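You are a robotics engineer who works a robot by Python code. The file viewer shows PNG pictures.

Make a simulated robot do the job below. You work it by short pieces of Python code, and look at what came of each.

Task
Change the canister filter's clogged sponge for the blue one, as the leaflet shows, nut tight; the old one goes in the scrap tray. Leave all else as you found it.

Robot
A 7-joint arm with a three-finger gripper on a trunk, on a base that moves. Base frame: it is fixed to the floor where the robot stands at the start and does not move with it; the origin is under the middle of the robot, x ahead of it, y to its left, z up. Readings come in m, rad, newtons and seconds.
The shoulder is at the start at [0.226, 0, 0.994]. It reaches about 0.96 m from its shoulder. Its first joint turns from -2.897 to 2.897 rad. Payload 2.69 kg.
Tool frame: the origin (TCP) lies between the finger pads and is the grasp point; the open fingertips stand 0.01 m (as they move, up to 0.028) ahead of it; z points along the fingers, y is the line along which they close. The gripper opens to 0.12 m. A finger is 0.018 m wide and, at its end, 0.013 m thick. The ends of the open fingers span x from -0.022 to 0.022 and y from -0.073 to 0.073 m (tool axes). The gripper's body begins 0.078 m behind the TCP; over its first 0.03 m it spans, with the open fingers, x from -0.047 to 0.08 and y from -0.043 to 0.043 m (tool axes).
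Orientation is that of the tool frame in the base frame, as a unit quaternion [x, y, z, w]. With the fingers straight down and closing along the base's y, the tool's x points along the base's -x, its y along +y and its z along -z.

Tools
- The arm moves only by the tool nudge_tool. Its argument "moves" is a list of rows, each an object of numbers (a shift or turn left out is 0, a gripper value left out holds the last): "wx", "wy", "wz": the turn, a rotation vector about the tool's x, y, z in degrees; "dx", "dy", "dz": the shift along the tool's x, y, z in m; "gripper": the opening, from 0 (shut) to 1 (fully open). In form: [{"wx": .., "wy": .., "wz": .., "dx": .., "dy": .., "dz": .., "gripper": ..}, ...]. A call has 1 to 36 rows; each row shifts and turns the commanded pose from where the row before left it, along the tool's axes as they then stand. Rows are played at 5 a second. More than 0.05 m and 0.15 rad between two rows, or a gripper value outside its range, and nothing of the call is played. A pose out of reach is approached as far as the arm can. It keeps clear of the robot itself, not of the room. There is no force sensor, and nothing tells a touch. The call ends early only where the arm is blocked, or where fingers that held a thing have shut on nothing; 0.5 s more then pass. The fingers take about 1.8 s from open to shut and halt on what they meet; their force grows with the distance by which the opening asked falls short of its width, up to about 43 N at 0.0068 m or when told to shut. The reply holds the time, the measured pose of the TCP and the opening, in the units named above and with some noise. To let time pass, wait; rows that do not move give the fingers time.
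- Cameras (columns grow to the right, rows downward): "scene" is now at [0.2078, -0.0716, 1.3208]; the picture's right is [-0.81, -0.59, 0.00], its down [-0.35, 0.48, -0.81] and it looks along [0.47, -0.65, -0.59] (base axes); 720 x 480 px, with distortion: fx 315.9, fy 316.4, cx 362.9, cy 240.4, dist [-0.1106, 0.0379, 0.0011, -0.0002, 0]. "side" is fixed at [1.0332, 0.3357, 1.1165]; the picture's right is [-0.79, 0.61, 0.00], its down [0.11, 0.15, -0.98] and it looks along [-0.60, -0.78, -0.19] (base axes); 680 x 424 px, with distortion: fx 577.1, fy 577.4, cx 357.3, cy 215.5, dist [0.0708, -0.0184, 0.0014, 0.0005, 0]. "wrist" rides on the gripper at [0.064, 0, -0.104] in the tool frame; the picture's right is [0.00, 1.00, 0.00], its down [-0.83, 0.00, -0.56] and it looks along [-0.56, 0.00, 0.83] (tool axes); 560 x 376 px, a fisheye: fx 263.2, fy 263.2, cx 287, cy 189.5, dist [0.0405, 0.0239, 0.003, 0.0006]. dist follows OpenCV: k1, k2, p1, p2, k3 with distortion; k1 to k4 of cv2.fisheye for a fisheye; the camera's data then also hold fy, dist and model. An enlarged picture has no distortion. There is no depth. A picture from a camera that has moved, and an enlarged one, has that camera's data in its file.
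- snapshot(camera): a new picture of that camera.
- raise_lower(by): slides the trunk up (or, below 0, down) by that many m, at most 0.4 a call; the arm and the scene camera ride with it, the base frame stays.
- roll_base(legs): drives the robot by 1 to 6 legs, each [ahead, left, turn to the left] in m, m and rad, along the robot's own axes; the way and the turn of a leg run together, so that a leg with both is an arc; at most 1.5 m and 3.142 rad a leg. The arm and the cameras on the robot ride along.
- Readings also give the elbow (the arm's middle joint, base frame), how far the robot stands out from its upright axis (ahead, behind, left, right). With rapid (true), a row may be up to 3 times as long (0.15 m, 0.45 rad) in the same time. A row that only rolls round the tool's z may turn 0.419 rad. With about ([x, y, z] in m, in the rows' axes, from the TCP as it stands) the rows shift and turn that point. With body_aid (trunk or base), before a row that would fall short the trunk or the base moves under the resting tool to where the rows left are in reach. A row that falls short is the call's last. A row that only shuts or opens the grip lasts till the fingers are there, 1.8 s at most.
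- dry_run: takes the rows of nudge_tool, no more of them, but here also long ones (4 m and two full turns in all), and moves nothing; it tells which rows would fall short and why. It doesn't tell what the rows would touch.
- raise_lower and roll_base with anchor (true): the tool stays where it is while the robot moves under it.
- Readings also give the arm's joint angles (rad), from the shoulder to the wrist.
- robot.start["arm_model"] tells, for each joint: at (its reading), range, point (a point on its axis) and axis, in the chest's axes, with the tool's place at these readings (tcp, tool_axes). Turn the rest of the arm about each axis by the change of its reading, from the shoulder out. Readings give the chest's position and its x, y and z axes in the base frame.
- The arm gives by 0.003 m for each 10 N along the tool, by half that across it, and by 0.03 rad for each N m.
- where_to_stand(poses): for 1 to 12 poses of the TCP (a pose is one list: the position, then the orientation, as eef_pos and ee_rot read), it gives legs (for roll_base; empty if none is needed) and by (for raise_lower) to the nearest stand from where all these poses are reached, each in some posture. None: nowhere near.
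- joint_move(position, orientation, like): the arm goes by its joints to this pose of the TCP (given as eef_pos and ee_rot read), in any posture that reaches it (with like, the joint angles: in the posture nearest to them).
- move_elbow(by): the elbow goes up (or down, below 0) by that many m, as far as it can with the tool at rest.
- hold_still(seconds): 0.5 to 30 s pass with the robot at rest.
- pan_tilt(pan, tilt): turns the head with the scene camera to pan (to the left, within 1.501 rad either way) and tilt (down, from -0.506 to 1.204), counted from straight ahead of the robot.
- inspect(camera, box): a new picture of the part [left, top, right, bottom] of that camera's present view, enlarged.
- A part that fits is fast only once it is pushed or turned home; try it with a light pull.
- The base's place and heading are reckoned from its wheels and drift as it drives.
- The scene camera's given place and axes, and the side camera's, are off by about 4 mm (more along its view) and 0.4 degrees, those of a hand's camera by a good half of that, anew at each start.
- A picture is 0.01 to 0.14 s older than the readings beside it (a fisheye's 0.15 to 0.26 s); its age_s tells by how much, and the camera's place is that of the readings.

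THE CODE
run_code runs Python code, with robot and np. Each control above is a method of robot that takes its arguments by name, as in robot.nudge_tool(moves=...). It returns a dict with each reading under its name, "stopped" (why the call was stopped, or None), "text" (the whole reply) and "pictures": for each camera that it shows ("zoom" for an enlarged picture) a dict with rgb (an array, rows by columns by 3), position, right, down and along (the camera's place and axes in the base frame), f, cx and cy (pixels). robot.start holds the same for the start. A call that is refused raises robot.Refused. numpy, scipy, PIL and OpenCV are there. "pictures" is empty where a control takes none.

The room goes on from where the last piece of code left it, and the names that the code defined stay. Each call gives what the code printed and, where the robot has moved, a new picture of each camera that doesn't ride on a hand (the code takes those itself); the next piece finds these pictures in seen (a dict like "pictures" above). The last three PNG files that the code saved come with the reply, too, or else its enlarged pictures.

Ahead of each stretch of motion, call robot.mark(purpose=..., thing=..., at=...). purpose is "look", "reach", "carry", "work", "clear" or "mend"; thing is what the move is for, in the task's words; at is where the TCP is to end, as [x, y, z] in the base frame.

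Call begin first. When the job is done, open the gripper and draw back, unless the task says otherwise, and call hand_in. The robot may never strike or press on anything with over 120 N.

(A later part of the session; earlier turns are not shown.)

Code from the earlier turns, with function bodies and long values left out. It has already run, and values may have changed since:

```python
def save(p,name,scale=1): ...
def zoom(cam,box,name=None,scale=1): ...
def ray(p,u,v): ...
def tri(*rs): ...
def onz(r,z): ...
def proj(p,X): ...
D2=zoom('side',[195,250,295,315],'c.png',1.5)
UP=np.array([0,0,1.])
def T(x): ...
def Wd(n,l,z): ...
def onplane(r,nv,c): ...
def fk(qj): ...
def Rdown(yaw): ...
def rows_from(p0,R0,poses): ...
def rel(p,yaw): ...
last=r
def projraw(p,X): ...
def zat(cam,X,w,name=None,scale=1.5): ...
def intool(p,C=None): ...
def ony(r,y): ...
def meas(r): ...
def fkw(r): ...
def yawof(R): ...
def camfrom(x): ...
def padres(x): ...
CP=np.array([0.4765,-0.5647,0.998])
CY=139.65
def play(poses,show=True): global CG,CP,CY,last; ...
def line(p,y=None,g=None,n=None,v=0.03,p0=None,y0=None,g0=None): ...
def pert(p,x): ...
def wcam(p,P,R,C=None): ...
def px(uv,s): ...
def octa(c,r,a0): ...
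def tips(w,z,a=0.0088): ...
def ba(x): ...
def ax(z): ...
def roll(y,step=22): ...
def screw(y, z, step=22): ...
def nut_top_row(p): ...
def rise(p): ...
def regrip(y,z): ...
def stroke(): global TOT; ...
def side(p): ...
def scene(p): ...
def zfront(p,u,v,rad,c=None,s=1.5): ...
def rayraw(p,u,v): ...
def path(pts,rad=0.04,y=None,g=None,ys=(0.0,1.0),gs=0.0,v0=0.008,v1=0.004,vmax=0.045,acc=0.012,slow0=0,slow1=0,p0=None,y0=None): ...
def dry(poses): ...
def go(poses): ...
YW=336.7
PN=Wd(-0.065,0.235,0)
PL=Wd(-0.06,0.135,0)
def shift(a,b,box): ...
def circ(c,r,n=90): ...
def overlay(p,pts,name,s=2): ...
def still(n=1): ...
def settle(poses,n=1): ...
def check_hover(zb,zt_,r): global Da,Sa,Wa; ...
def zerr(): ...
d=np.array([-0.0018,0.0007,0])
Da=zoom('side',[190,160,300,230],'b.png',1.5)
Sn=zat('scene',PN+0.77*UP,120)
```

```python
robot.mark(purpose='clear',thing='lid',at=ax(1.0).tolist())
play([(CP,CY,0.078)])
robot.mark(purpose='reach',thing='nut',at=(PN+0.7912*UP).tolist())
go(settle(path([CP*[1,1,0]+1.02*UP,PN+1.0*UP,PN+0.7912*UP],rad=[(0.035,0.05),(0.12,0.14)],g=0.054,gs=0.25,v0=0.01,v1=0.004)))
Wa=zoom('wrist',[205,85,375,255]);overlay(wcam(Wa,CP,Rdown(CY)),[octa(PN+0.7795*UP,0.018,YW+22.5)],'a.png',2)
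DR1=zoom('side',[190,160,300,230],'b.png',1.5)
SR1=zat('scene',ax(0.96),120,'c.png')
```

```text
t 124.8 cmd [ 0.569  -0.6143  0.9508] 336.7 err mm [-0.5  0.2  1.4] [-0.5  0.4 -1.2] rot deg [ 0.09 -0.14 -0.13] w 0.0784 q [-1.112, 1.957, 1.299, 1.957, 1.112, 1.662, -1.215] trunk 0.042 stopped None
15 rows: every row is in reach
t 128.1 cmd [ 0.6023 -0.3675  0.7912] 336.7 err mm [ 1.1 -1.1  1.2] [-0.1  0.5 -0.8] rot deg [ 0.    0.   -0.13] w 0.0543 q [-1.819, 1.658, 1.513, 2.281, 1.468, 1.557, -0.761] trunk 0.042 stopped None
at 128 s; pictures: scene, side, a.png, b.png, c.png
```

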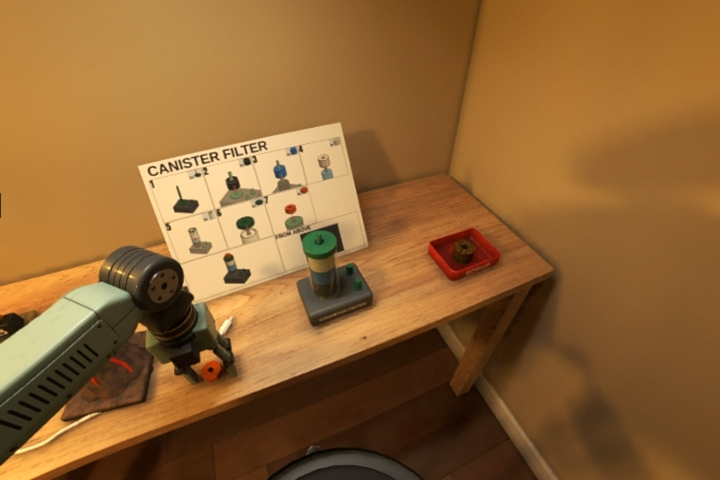

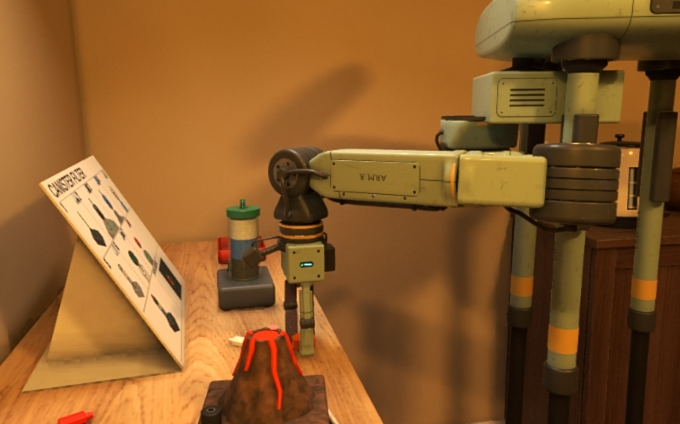

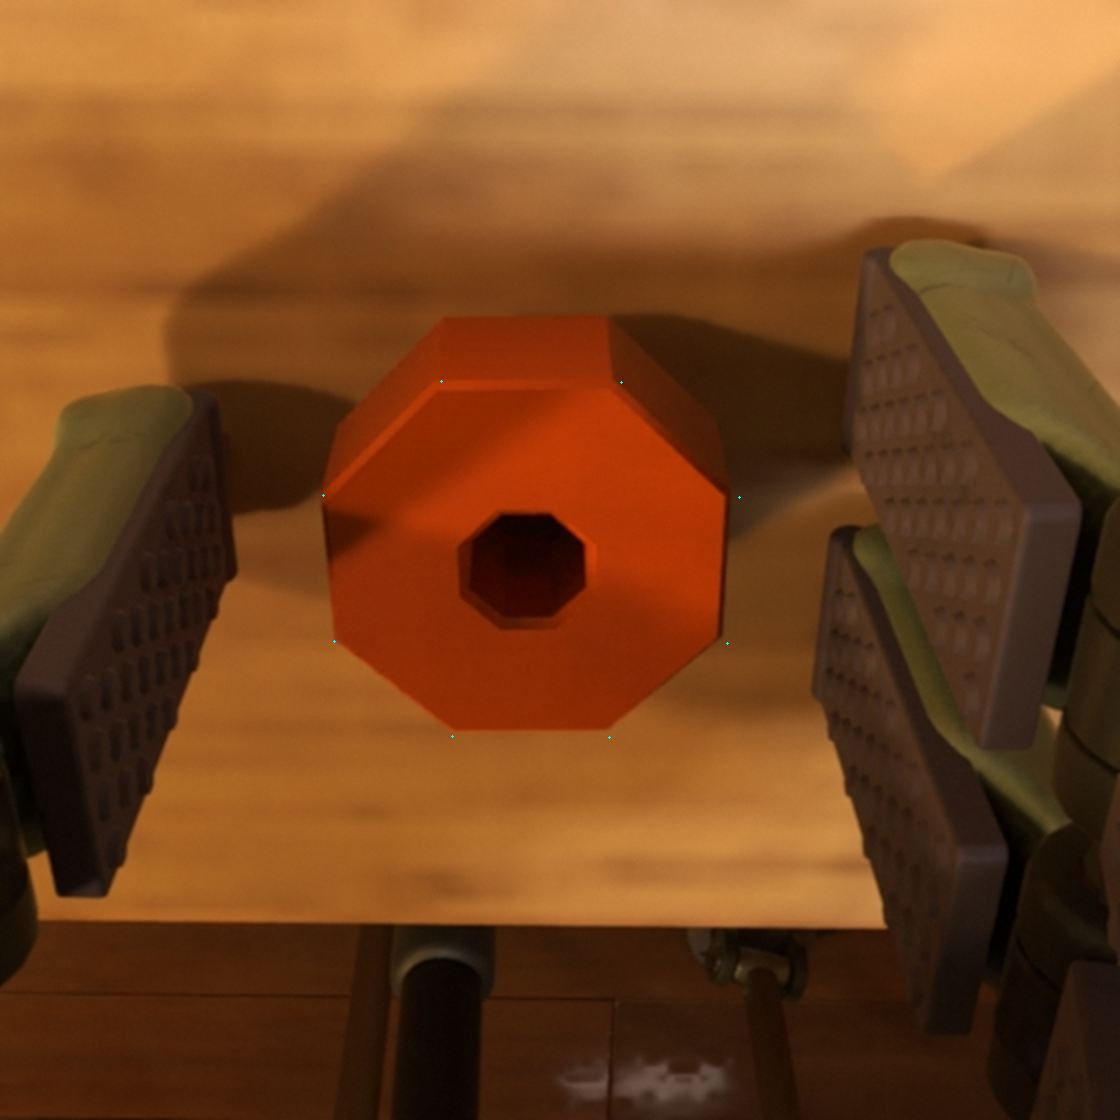

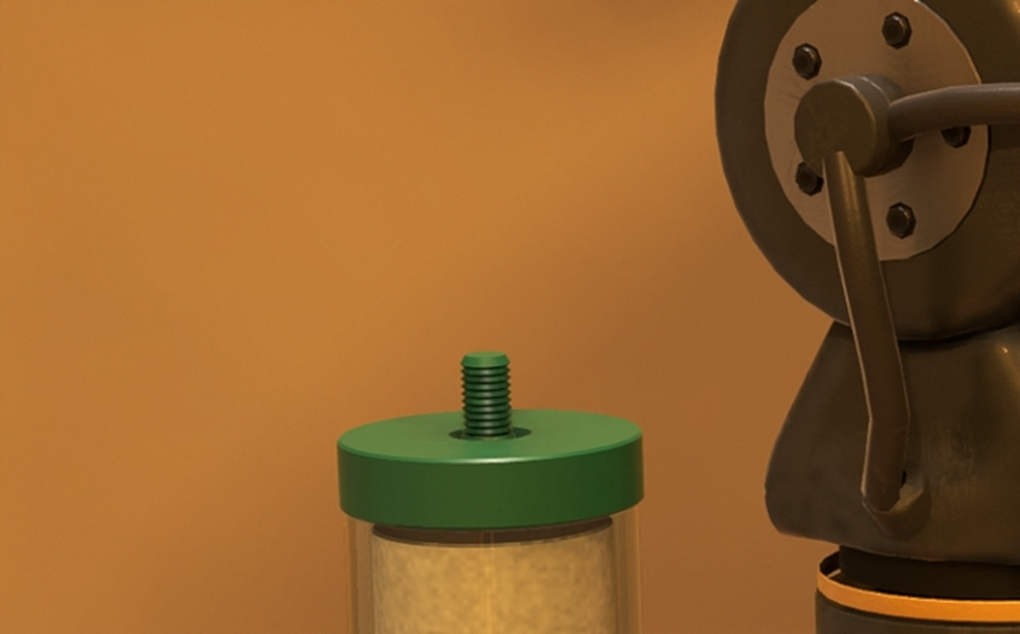

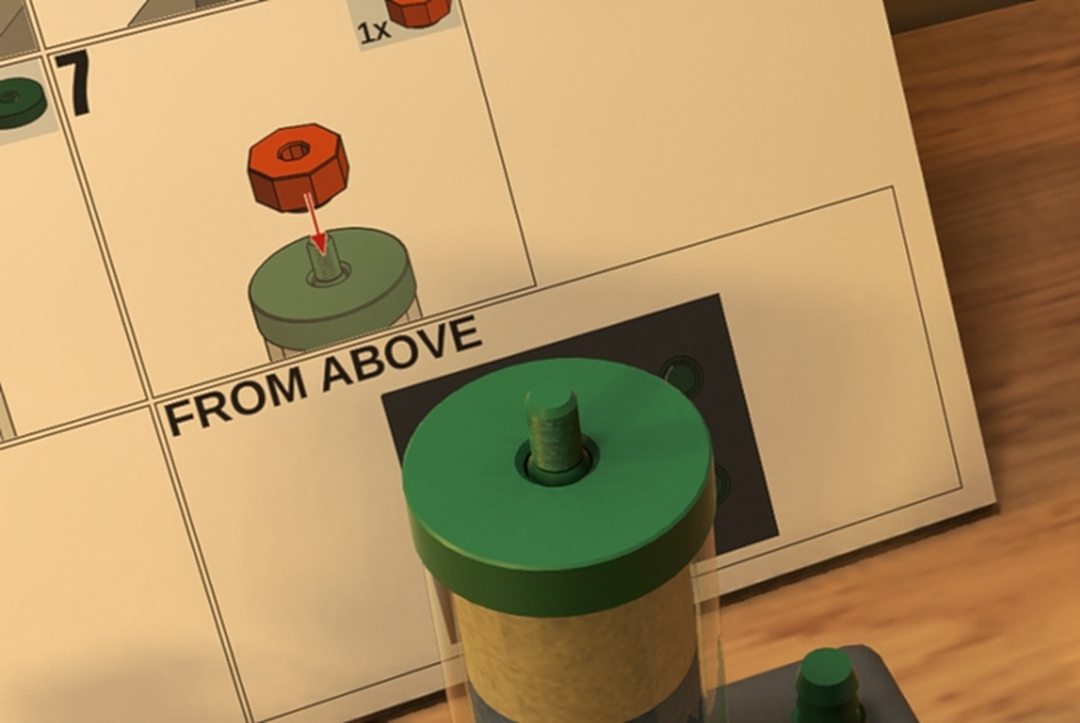

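```python
play([(CP,CY,0.0)])
assert 0.031<last['gripper_width']<0.035
AX0=np.array([0.5704,-0.6151,0])
robot.mark(purpose='carry',thing='nut',at=ax(0.976).tolist())
go(settle(path([PN+1.005*UP,ax(1.02),ax(0.9885)],rad=[(0.14,0.12),(0.05,0.027)],y=423.8,ys=(0.1,0.96),v0=0.008,v1=0.004)))
Da=zoom('side',[190,160,300,230]);overlay(side(Da),[circ(ax(0.9565),0.011,30),circ(ax(0.9522),0.004,12),octa(ax(0.9765),0.018,CY+22.5)],'b.png',1.5)
Sa=zat('scene',ax(0.96),120);overlay(scene(Sa),[circ(ax(0.9365),0.005,20),octa(ax(0.9765),0.018,CY+22.5),octa(ax(0.962),0.018,CY+22.5)],'c.png',1.5)
Wa=zoom('wrist',[205,65,375,235]);overlay(wcam(Wa,CP,Rdown(CY)),[octa(ax(0.9765),0.018,CY+22.5),circ(ax(0.9365),0.0302)],'a.png',2)
```

```text
t 129.3 cmd [ 0.6023 -0.3675  0.7912] 336.7 err mm [ 1.  -1.4  1.3] [-0.1  0.5 -0.8] rot deg [ 0.    0.   -0.13] w 0.0331 q [-1.819, 1.658, 1.513, 2.281, 1.468, 1.557, -0.761] trunk 0.042 stopped None
17 rows: every row is in reach
t 132.9 cmd [ 0.5704 -0.6151  0.9885] 423.8 err mm [0.1 0.  1.2] [-0.  -0.5 -1.1] rot deg [-0.16  0.04 -0.04] w 0.0331 q [-1.112, 2.023, 1.262, 1.887, 1.04, 1.695, -2.698] trunk 0.042 stopped None
at 133 s; pictures: scene, side, b.png, c.png, a.png
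```

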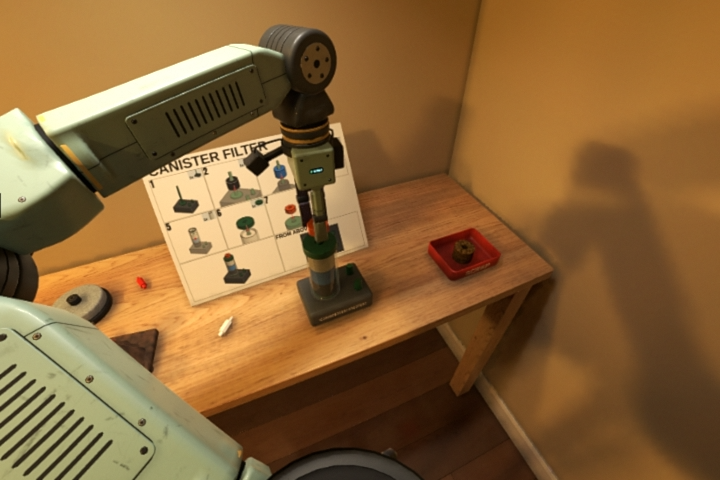

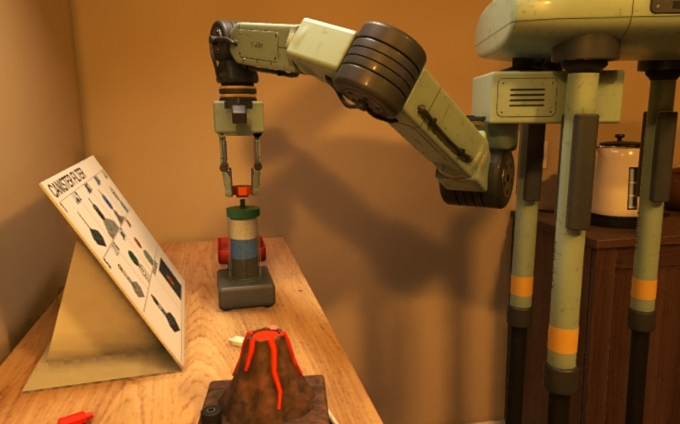

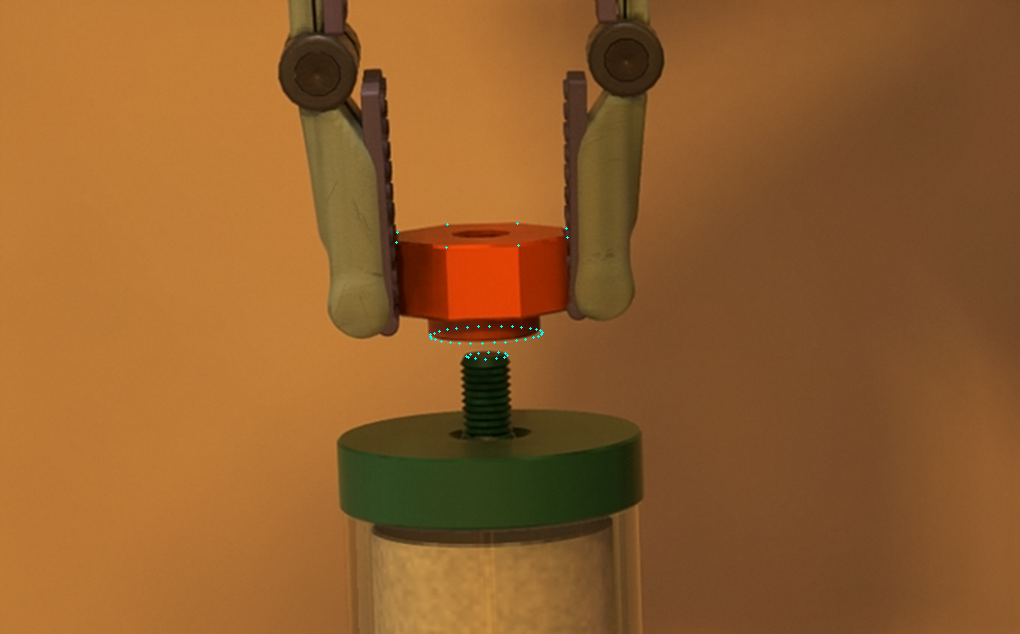

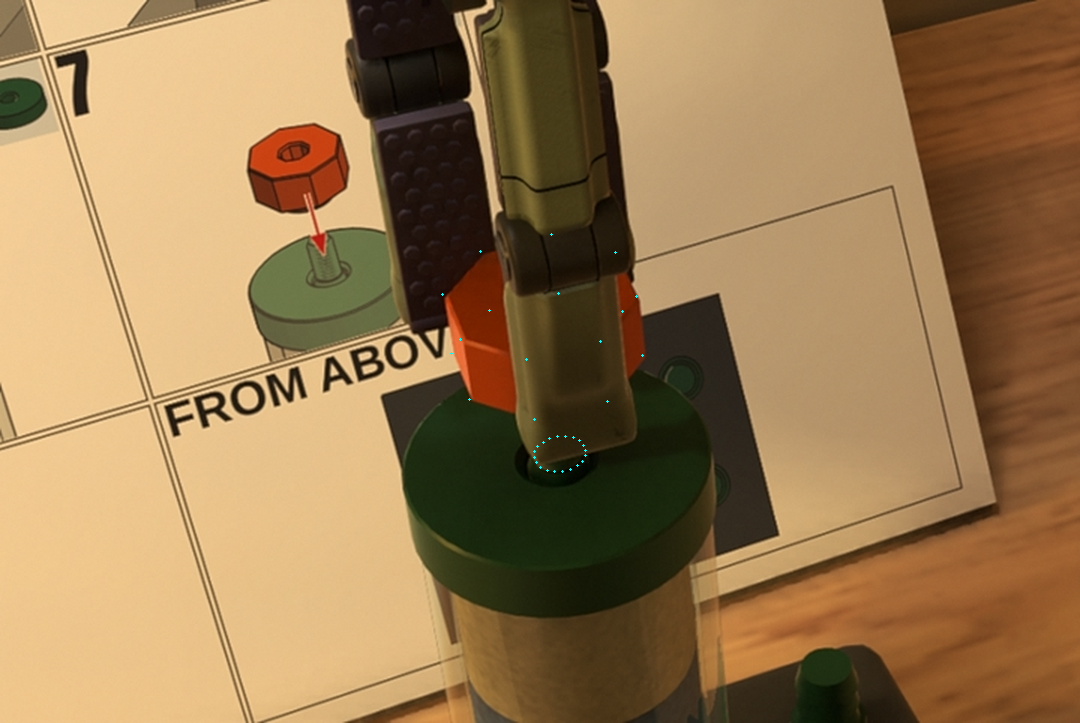

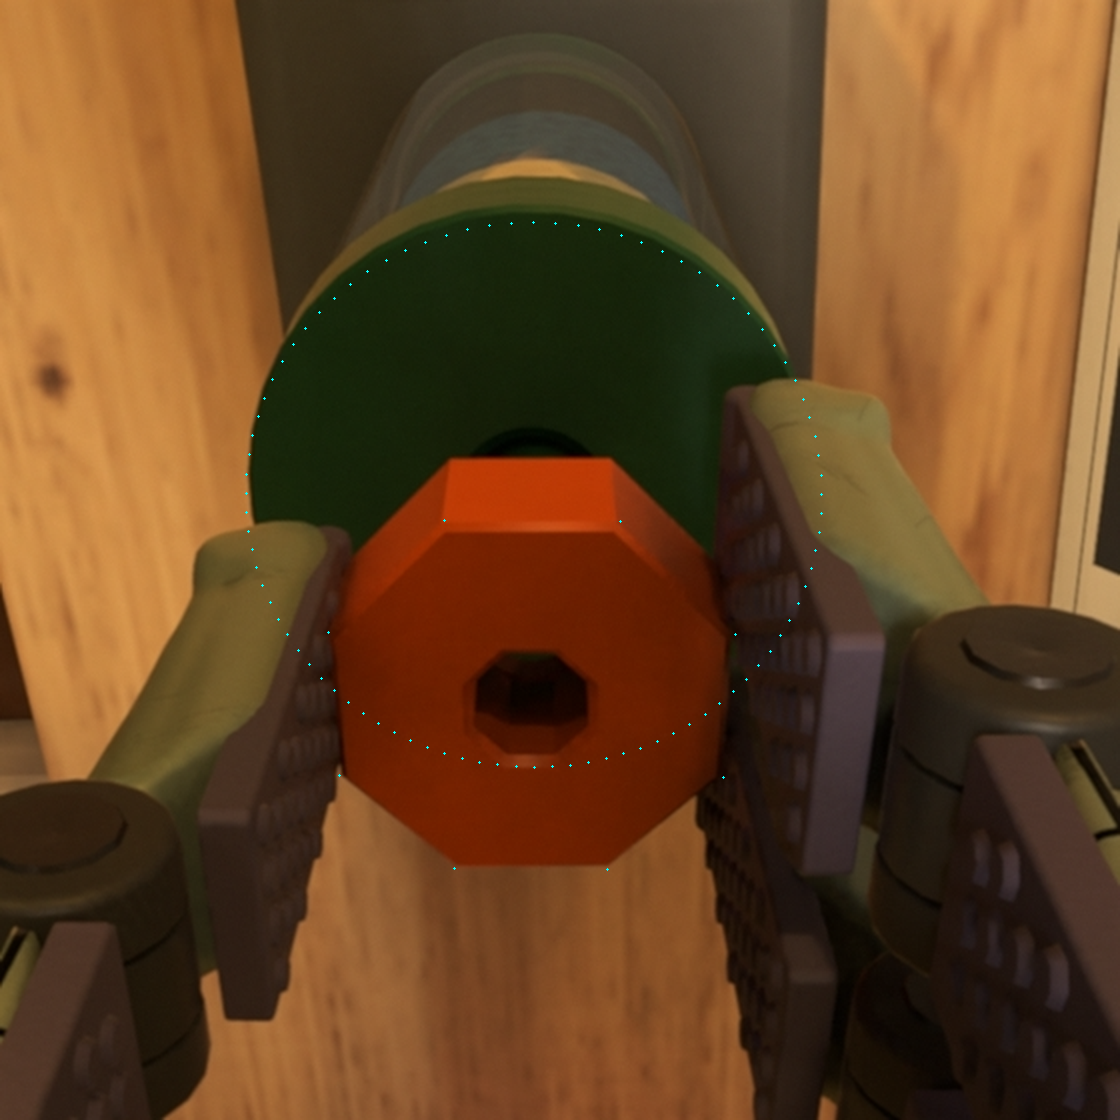

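```python
AX0=np.array([0.5707,-0.6145,0])
play(path([ax(0.9865),ax(0.9755)],rad=0.001,v0=0.003,v1=0.002,vmax=0.004))
Dn=zoom('side',[190,160,300,230],'a.png',1.5);print('rise',rise(Dn))
assert rise(Dn)<10.5
robot.mark(purpose='work',thing='nut',at=ax(0.9735).tolist())
play(screw(108.8,0.9732))
Dn=zoom('side',[190,160,300,230],'b.png',1.5);print('rise',rise(Dn))
Wa=zoom('wrist',[205,85,375,255],'c.png',1.5)
```

```text
t 133.9 cmd [ 0.5707 -0.6145  0.9755] 423.8 err mm [ 0.  -0.1  2.1] [-0.3 -0.4  1.1] rot deg [-0.26 -0.02 -0.04] w 0.0331 q [-1.117, 2.011, 1.276, 1.909, 1.056, 1.676, -2.702] trunk 0.042 stopped None
rise 8.403227528237801
t 137.5 cmd [ 0.5707 -0.6145  0.9732] 108.8 err mm [0.1 0.2 2.3] [-0.6  0.   0.2] rot deg [ 0.    0.   -0.16] w 0.0331 q [-1.044, 1.82, 1.162, 1.913, 1.183, 1.855, 2.704] trunk 0.042 stopped None
rise 64.65181794555588
at 137 s; pictures: scene, side, a.png, b.png, c.png
```

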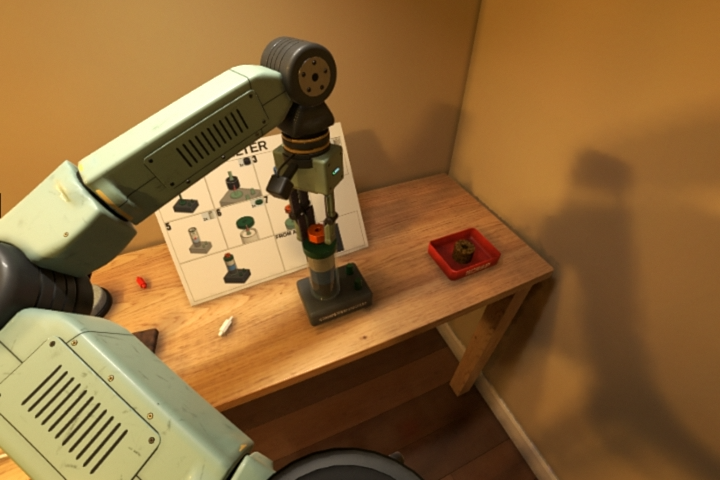

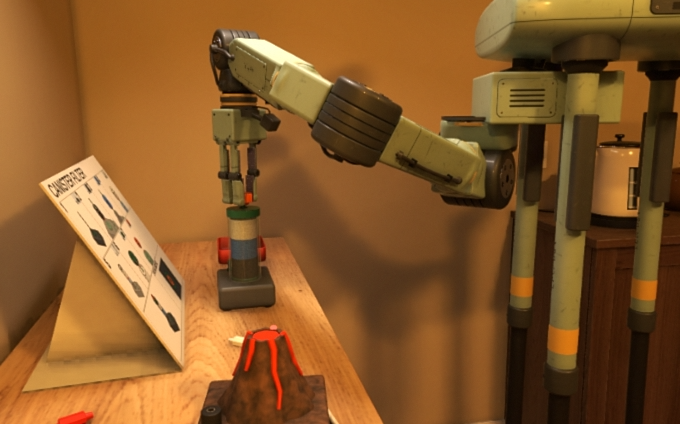

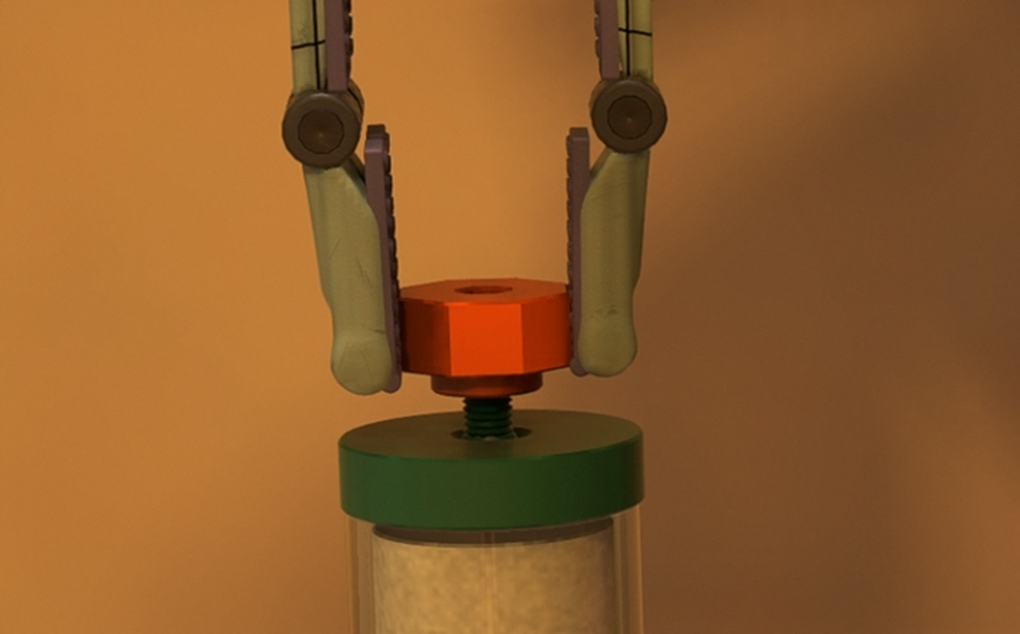

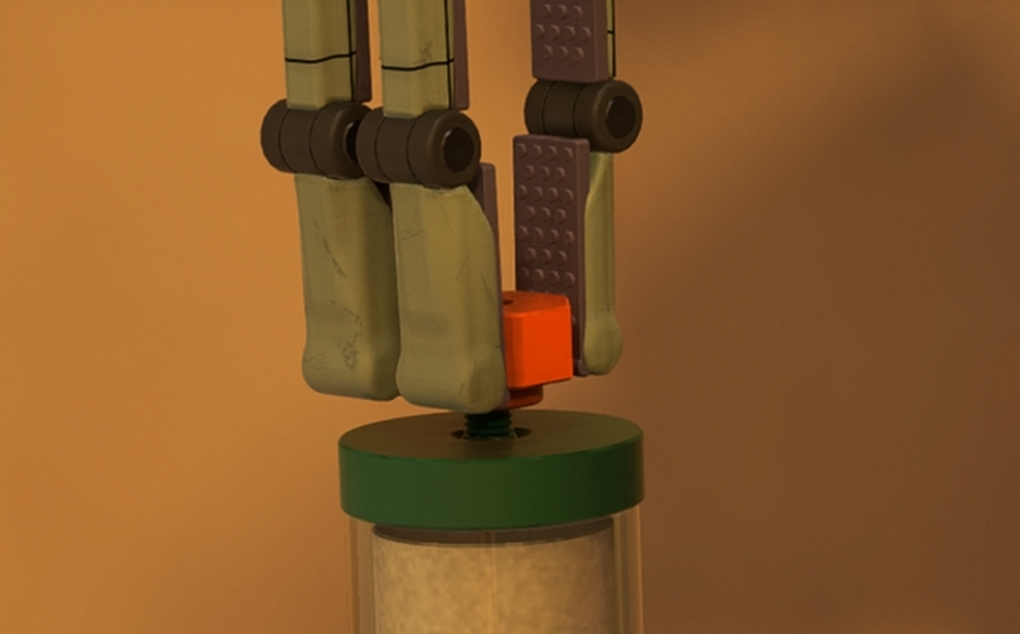

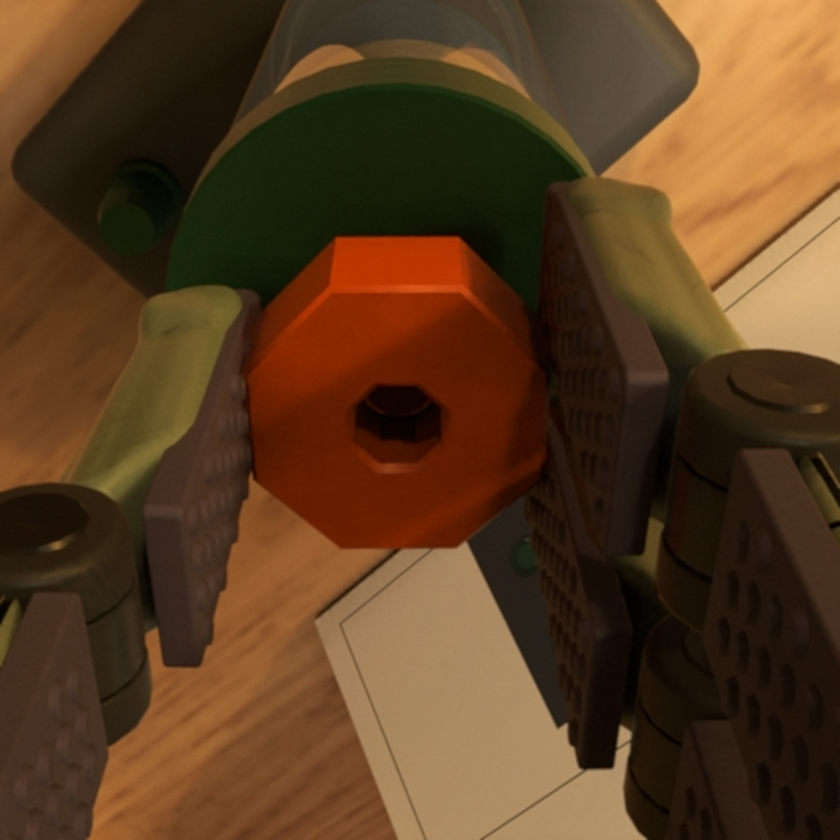

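```python
AX0=np.array([0.5706,-0.6148,0])
z=0.968+0.006
for nm in ('a.png','b.png'):
    robot.mark(purpose='work',thing='nut',at=ax(z-0.0025).tolist())
    play(regrip(423.8,z))
    Dn=zoom('side',[190,160,300,230],nm,1.5);h=rise(Dn);print('rise',h,'left deg',h/0.008)
    assert abs(0.968+h/1e3-z)<0.0008 and h/0.008>350 and last['gripper_width']<0.0345
    z-=0.00252
    play(screw(108.8,z-0.0005))
Dn=zoom('side',[190,160,300,230],'c.png',1.5)
```

```text
t 142.7 cmd [ 0.5706 -0.6148  0.974 ] 423.8 err mm [-0.6 -1.2  0.7] [-0.7 -1.1 -1.2] rot deg [-0.26 -0.02  0.21] w 0.0331 q [-1.121, 2.021, 1.288, 1.916, 1.052, 1.656, -2.704] trunk 0.042 stopped None
rise 5.900461832421187 left deg 737.5577290526484
t 146.3 cmd [ 0.5706 -0.6148  0.971 ] 108.8 err mm [ 0.1 -1.5  0.2] [-0.3 -1.  -0.8] rot deg [-0.07 -0.09 -0.25] w 0.0331 q [-1.047, 1.822, 1.171, 1.92, 1.187, 1.841, 2.709] trunk 0.042 stopped None
t 151.5 cmd [ 0.5706 -0.6148  0.9715] 423.8 err mm [-0.3 -1.3  2.1] [-0.6 -1.  -0.4] rot deg [-0.13 -0.22  0.05] w 0.0331 q [-1.122, 2.023, 1.292, 1.92, 1.054, 1.651, -2.702] trunk 0.042 stopped None
rise 3.4075561708564632 left deg 425.9445213570579
t 155.1 cmd [ 0.5706 -0.6148  0.9685] 108.8 err mm [ 1.  -0.2  0.5] [-0.5 -0.7  1.8] rot deg [ 0.19 -0.13 -0.41] w 0.0331 q [-1.051, 1.833, 1.185, 1.922, 1.183, 1.829, 2.712] trunk 0.042 stopped None
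at 155 s; pictures: scene, side, a.png, b.png, c.png
```

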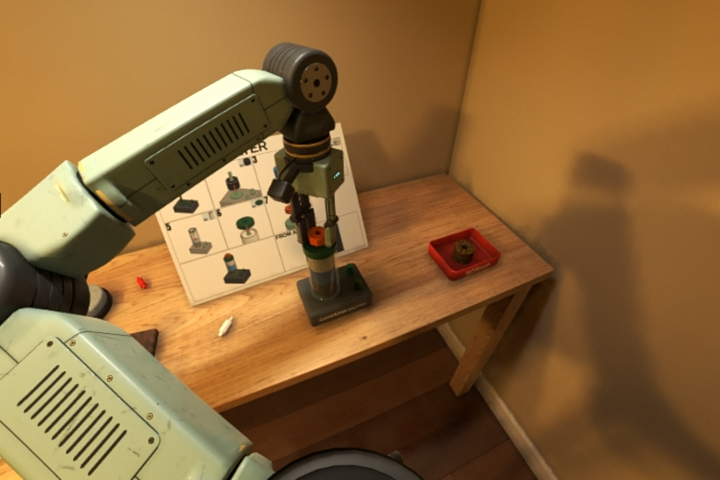

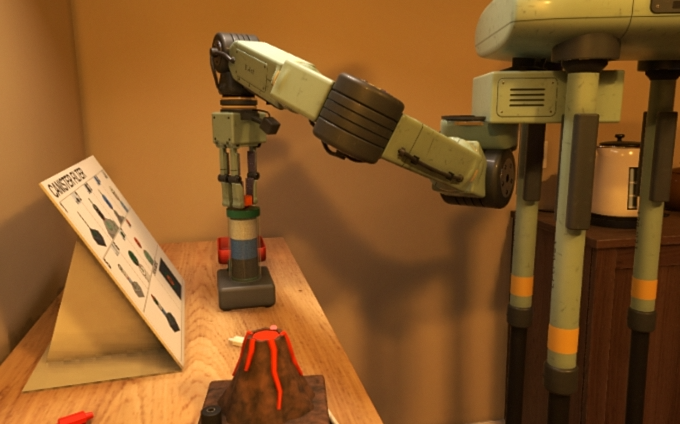

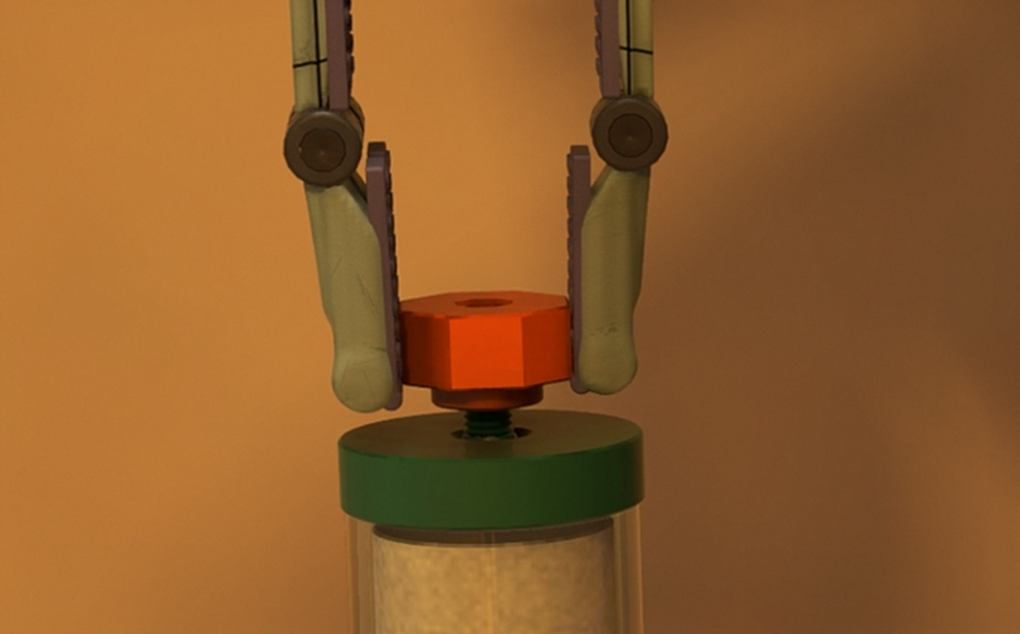

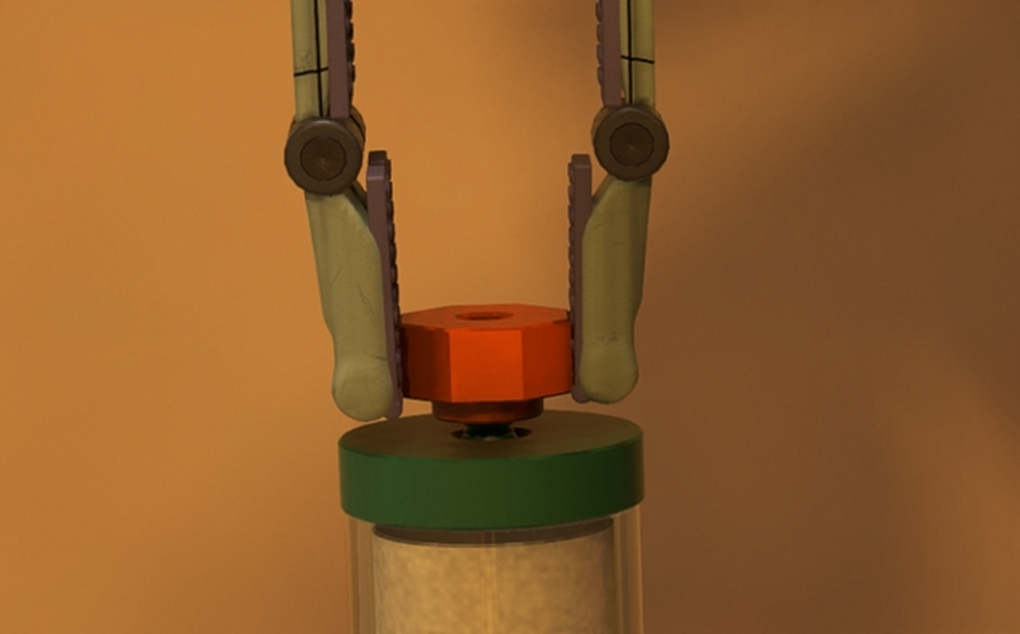

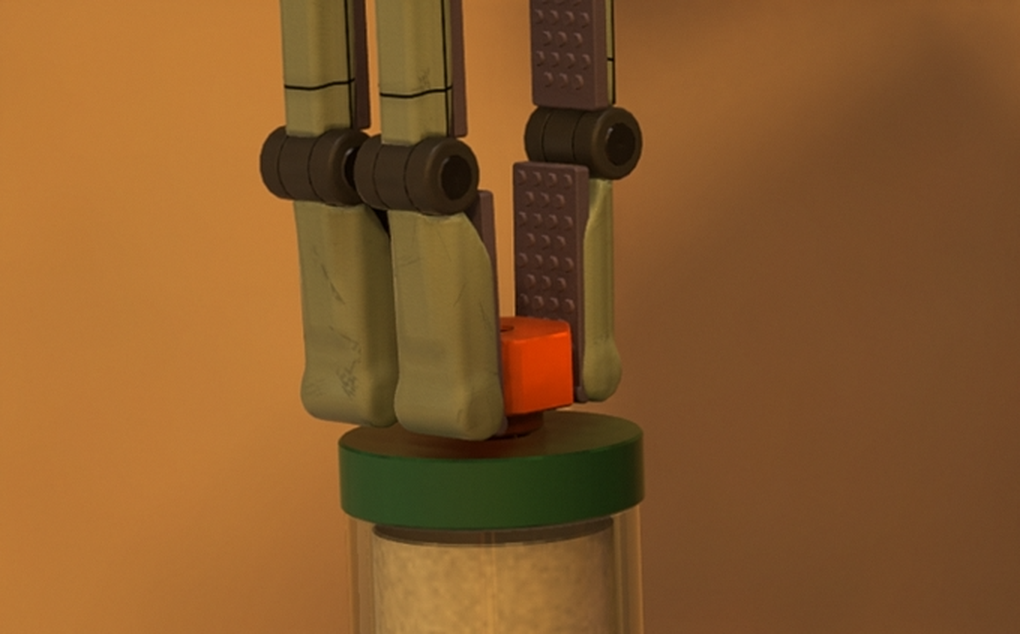

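```python
robot.mark(purpose='work',thing='nut',at=ax(0.968).tolist())
play(regrip(288.8,0.969))
BBOX=[195,250,295,315]
Bref=zoom('side',BBOX)
def base_turn():
    b=zoom('side',BBOX)
    far=shift(Bref,b,(455,95,520,160))[0];near=shift(Bref,b,(500,250,560,370))[0]
    return -(far-near)*0.285/130*57.3   # deg, counter-clockwise positive
def lag(): return [round((yawof(R)-CY+180)%360-180,2) for R in (meas(last)[1],fkw(last)[1])]
play(screw(288.8-102,0.968));print(lag(),base_turn())
for i in range(8):
    if abs(base_turn())>0.8 or np.mean(lag())>1.2 or last['gripper_width']>0.0345: break
    play([(CP,CY-3.5,None),(CP,CY-7,None)],show=False);print(round(288.8-CY),lag(),round(base_turn(),2),last['gripper_width'])
Dn=zoom('side',[190,160,300,230],'a.png',1.5);Wa=zoom('wrist',[205,85,375,255],'b.png',1.5);zat('scene',ax(0.95),120,'c.png');
```

```text
t 159.0 cmd [ 0.5706 -0.6148  0.969 ] 288.8 err mm [ 0.8  0.3 -0.3] [-0.1  0.1  0.1] rot deg [-0.09  0.07  0.07] w 0.0331 q [-1.112, 1.984, 1.278, 1.922, 1.079, 1.681, -0.363] trunk 0.042 stopped None
t 160.6 cmd [ 0.5706 -0.6148  0.968 ] 186.8 err mm [-1.3 -0.2 -0.4] [-0.6 -0.3  0.2] rot deg [ 0.01 -0.23 -0.26] w 0.0331 q [-1.063, 1.855, 1.201, 1.927, 1.169, 1.803, 1.36] trunk 0.042 stopped None
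[np.float64(-0.26), np.float64(-0.33)] -0.031063277
109 [np.float64(-0.26), np.float64(-0.12)] -0.03 0.0331
116 [np.float64(-0.48), np.float64(-0.52)] -0.01 0.0331
123 [np.float64(-0.28), np.float64(-0.25)] -0.01 0.0331
130 [np.float64(-0.23), np.float64(-0.15)] -0.01 0.0331
137 [np.float64(-0.29), np.float64(-0.49)] -0.02 0.0331
144 [np.float64(0.29), np.float64(0.23)] -0.07 0.0331
151 [np.float64(0.36), np.float64(0.29)] -0.7 0.0331
158 [np.float64(0.68), np.float64(0.71)] -1.89 0.0331
at 166 s; pictures: scene, side, a.png, b.png, c.png
```

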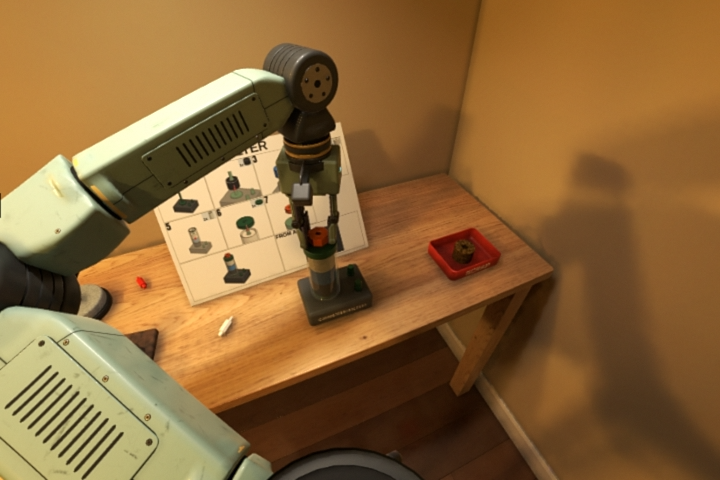

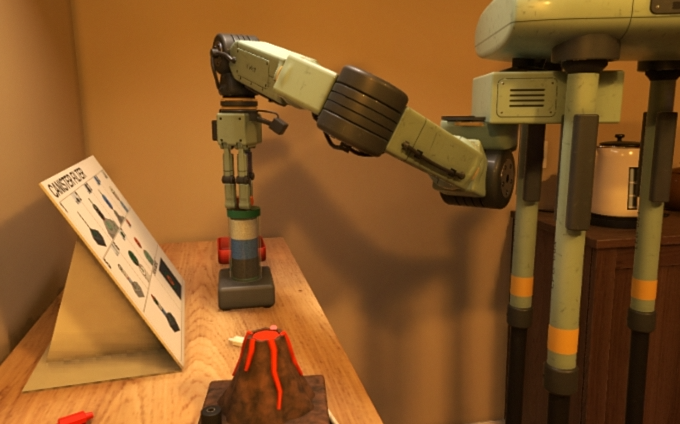

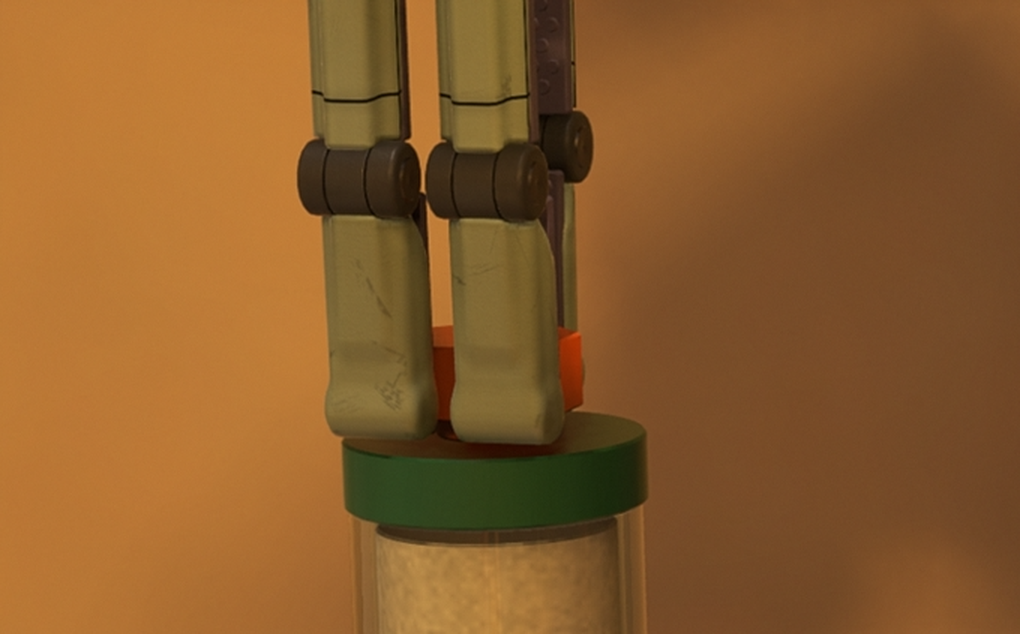

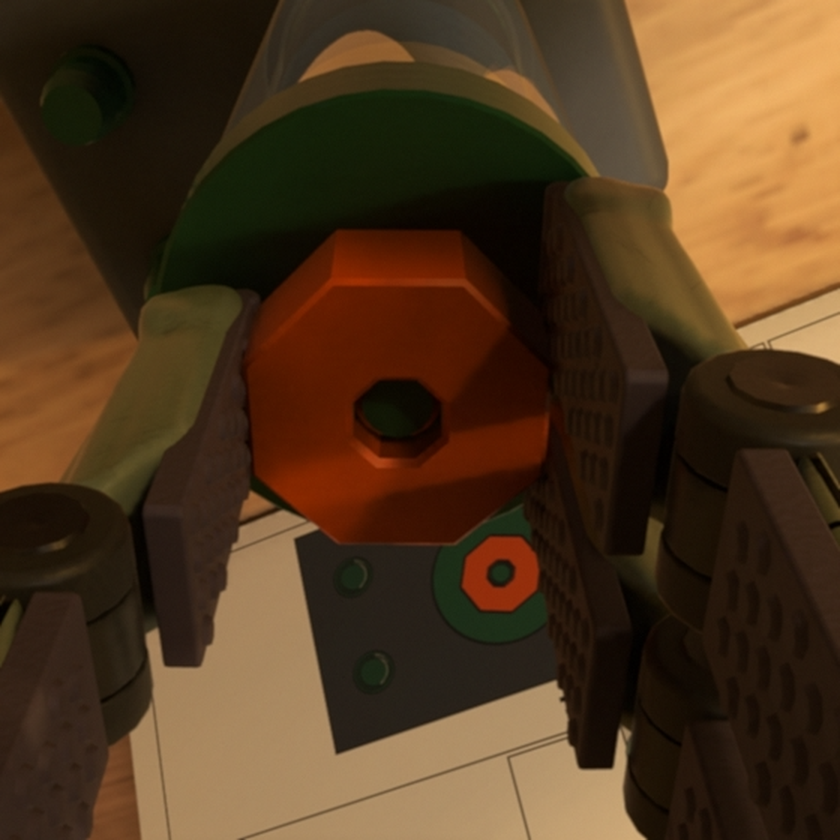

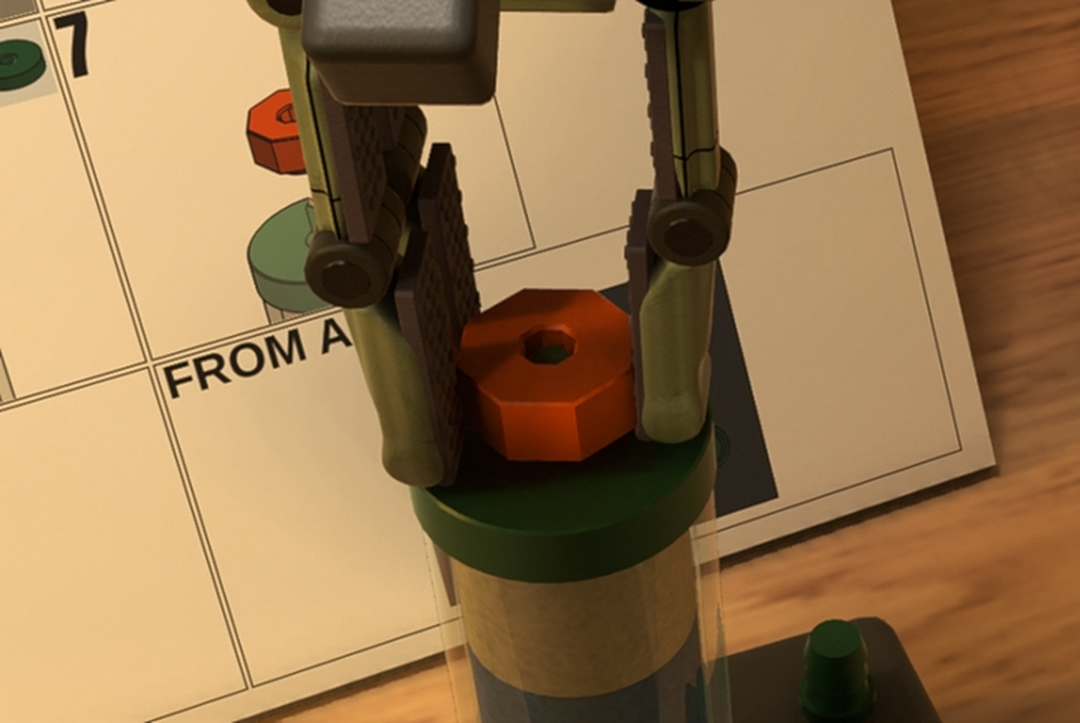

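```python
play([(ax(0.9662),CY-2,None),(ax(0.9662),CY-4.5,None),(ax(0.9662),CY-7,None)]);print(round(288.8-CY),lag(),round(base_turn(),2),last['gripper_width'])
save(Bref,'a.png',1.5);zoom('side',BBOX,'b.png',1.5);Wa=zoom('wrist',[205,85,375,255],'c.png',1.5)
```

```text
t 167.2 cmd [ 0.5706 -0.6148  0.9662] 123.8 err mm [-1.8 -0.5  0.9] [ 0.  -0.5  2. ] rot deg [-0.01 -0.26  1.53] w 0.0337 q [-1.061, 1.847, 1.194, 1.929, 1.175, 1.81, 2.423] trunk 0.042 stopped None
165 [np.float64(1.53), np.float64(1.52)] -3.96 0.0337
at 167 s; pictures: scene, side, a.png, b.png, c.png
```

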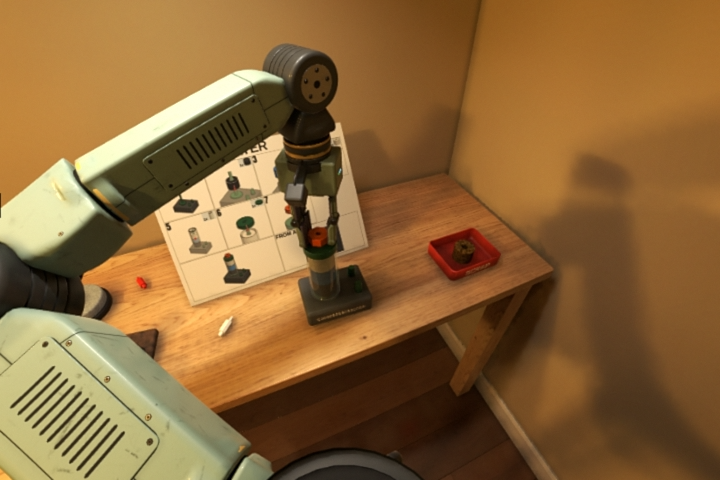

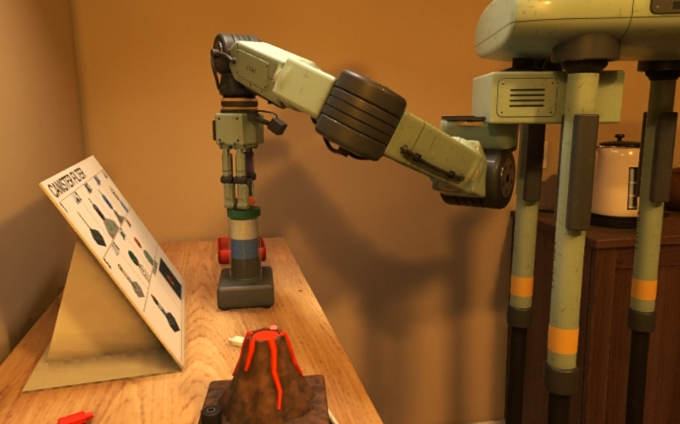

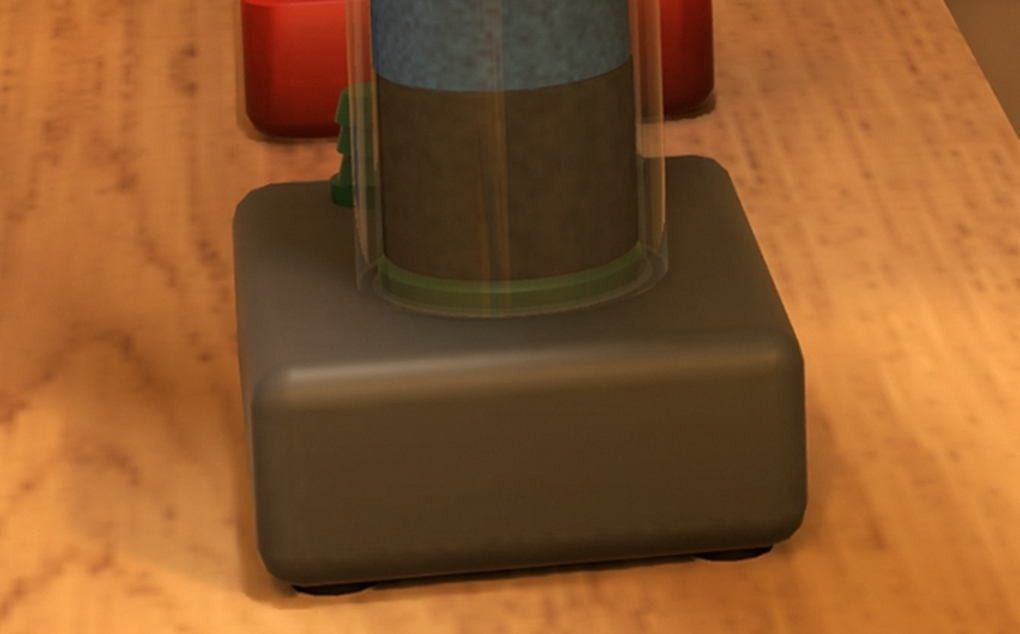

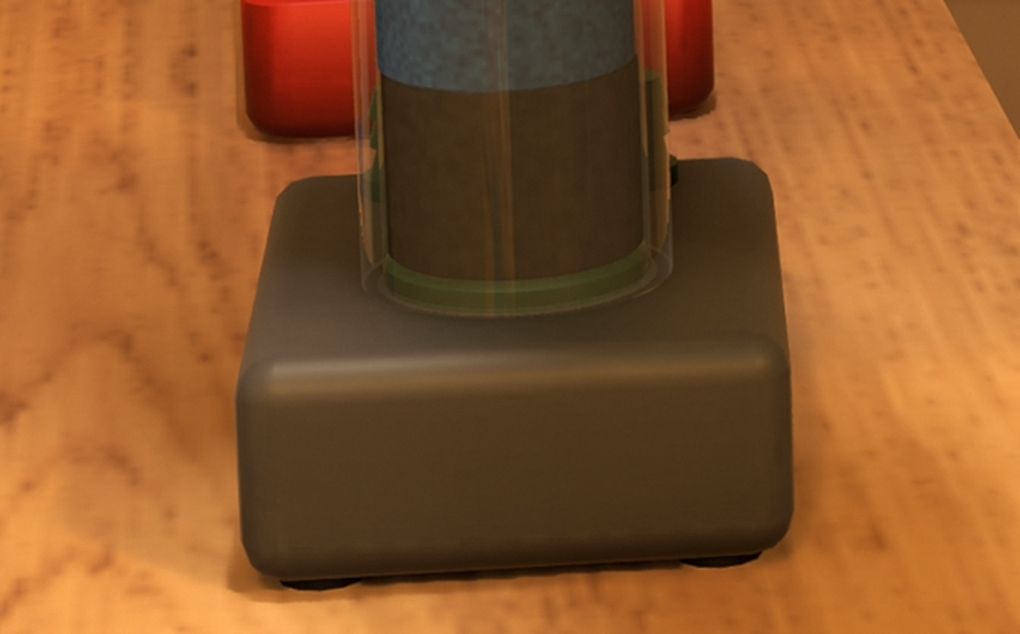

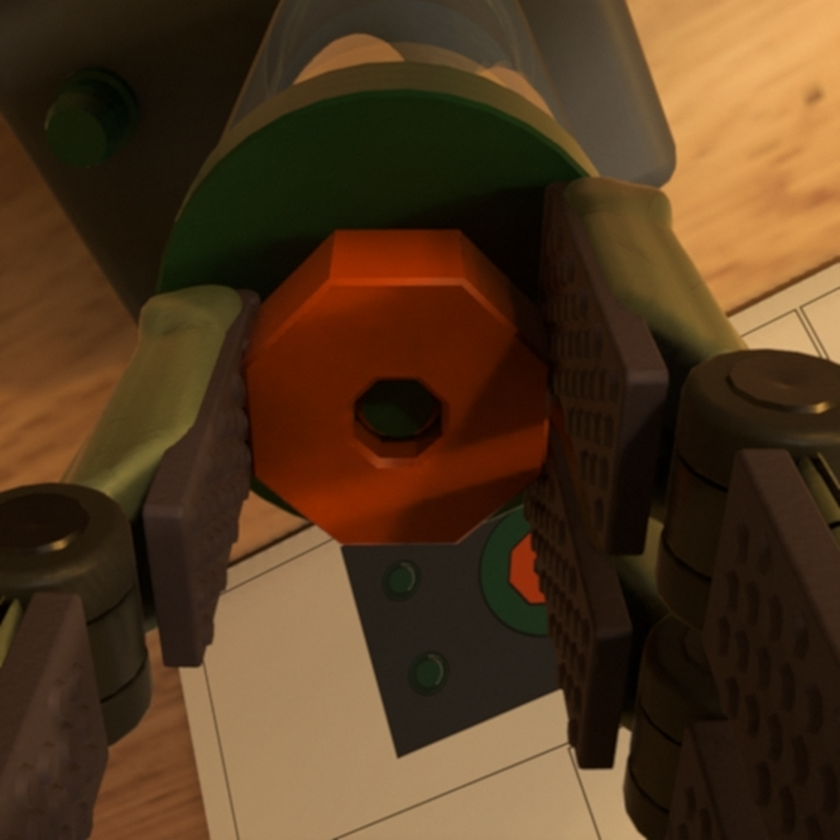

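```python
END=np.array([0.475,-0.53,1.04])
robot.mark(purpose='clear',thing='nut',at=END.tolist())
play([(ax(0.968),CY,0.07),(ax(0.968),CY,0.07),(ax(0.968),CY,0.07)])
go(path([ax(1.035),END],rad=[(0.035,0.06)],g=0.12,y=135,ys=(0.3,1.0),v0=0.008,v1=0.006))
Dn=zoom('side',[190,160,300,230],'a.png',1.5);print('rise',rise(Dn))
zoom('side',[160,180,330,320],'b.png',1.5);zat('scene',[0.48,-0.85,0.78],200,'c.png');
```

```text
t 167.9 cmd [ 0.5706 -0.6148  0.968 ] 123.8 err mm [-1.  -0.7 -0.1] [-0.  -1.1 -0.1] rot deg [ 0.26 -0.01 -0.01] w 0.0696 q [-1.054, 1.843, 1.194, 1.922, 1.173, 1.819, 2.449] trunk 0.042 stopped None
8 rows: every row is in reach
t 169.9 cmd [ 0.475 -0.53   1.04 ] 135.0 err mm [-0.9 -0.2  1.1] [ 0.2 -1.   0.6] rot deg [ 0.21 -0.09 -0.18] w 0.1195 q [-1.293, 1.948, 0.885, 2.145, 0.855, 1.874, 2.124] trunk 0.042 stopped None
rise -0.17775975267725297
at 170 s; pictures: scene, side, a.png, b.png, c.png
```

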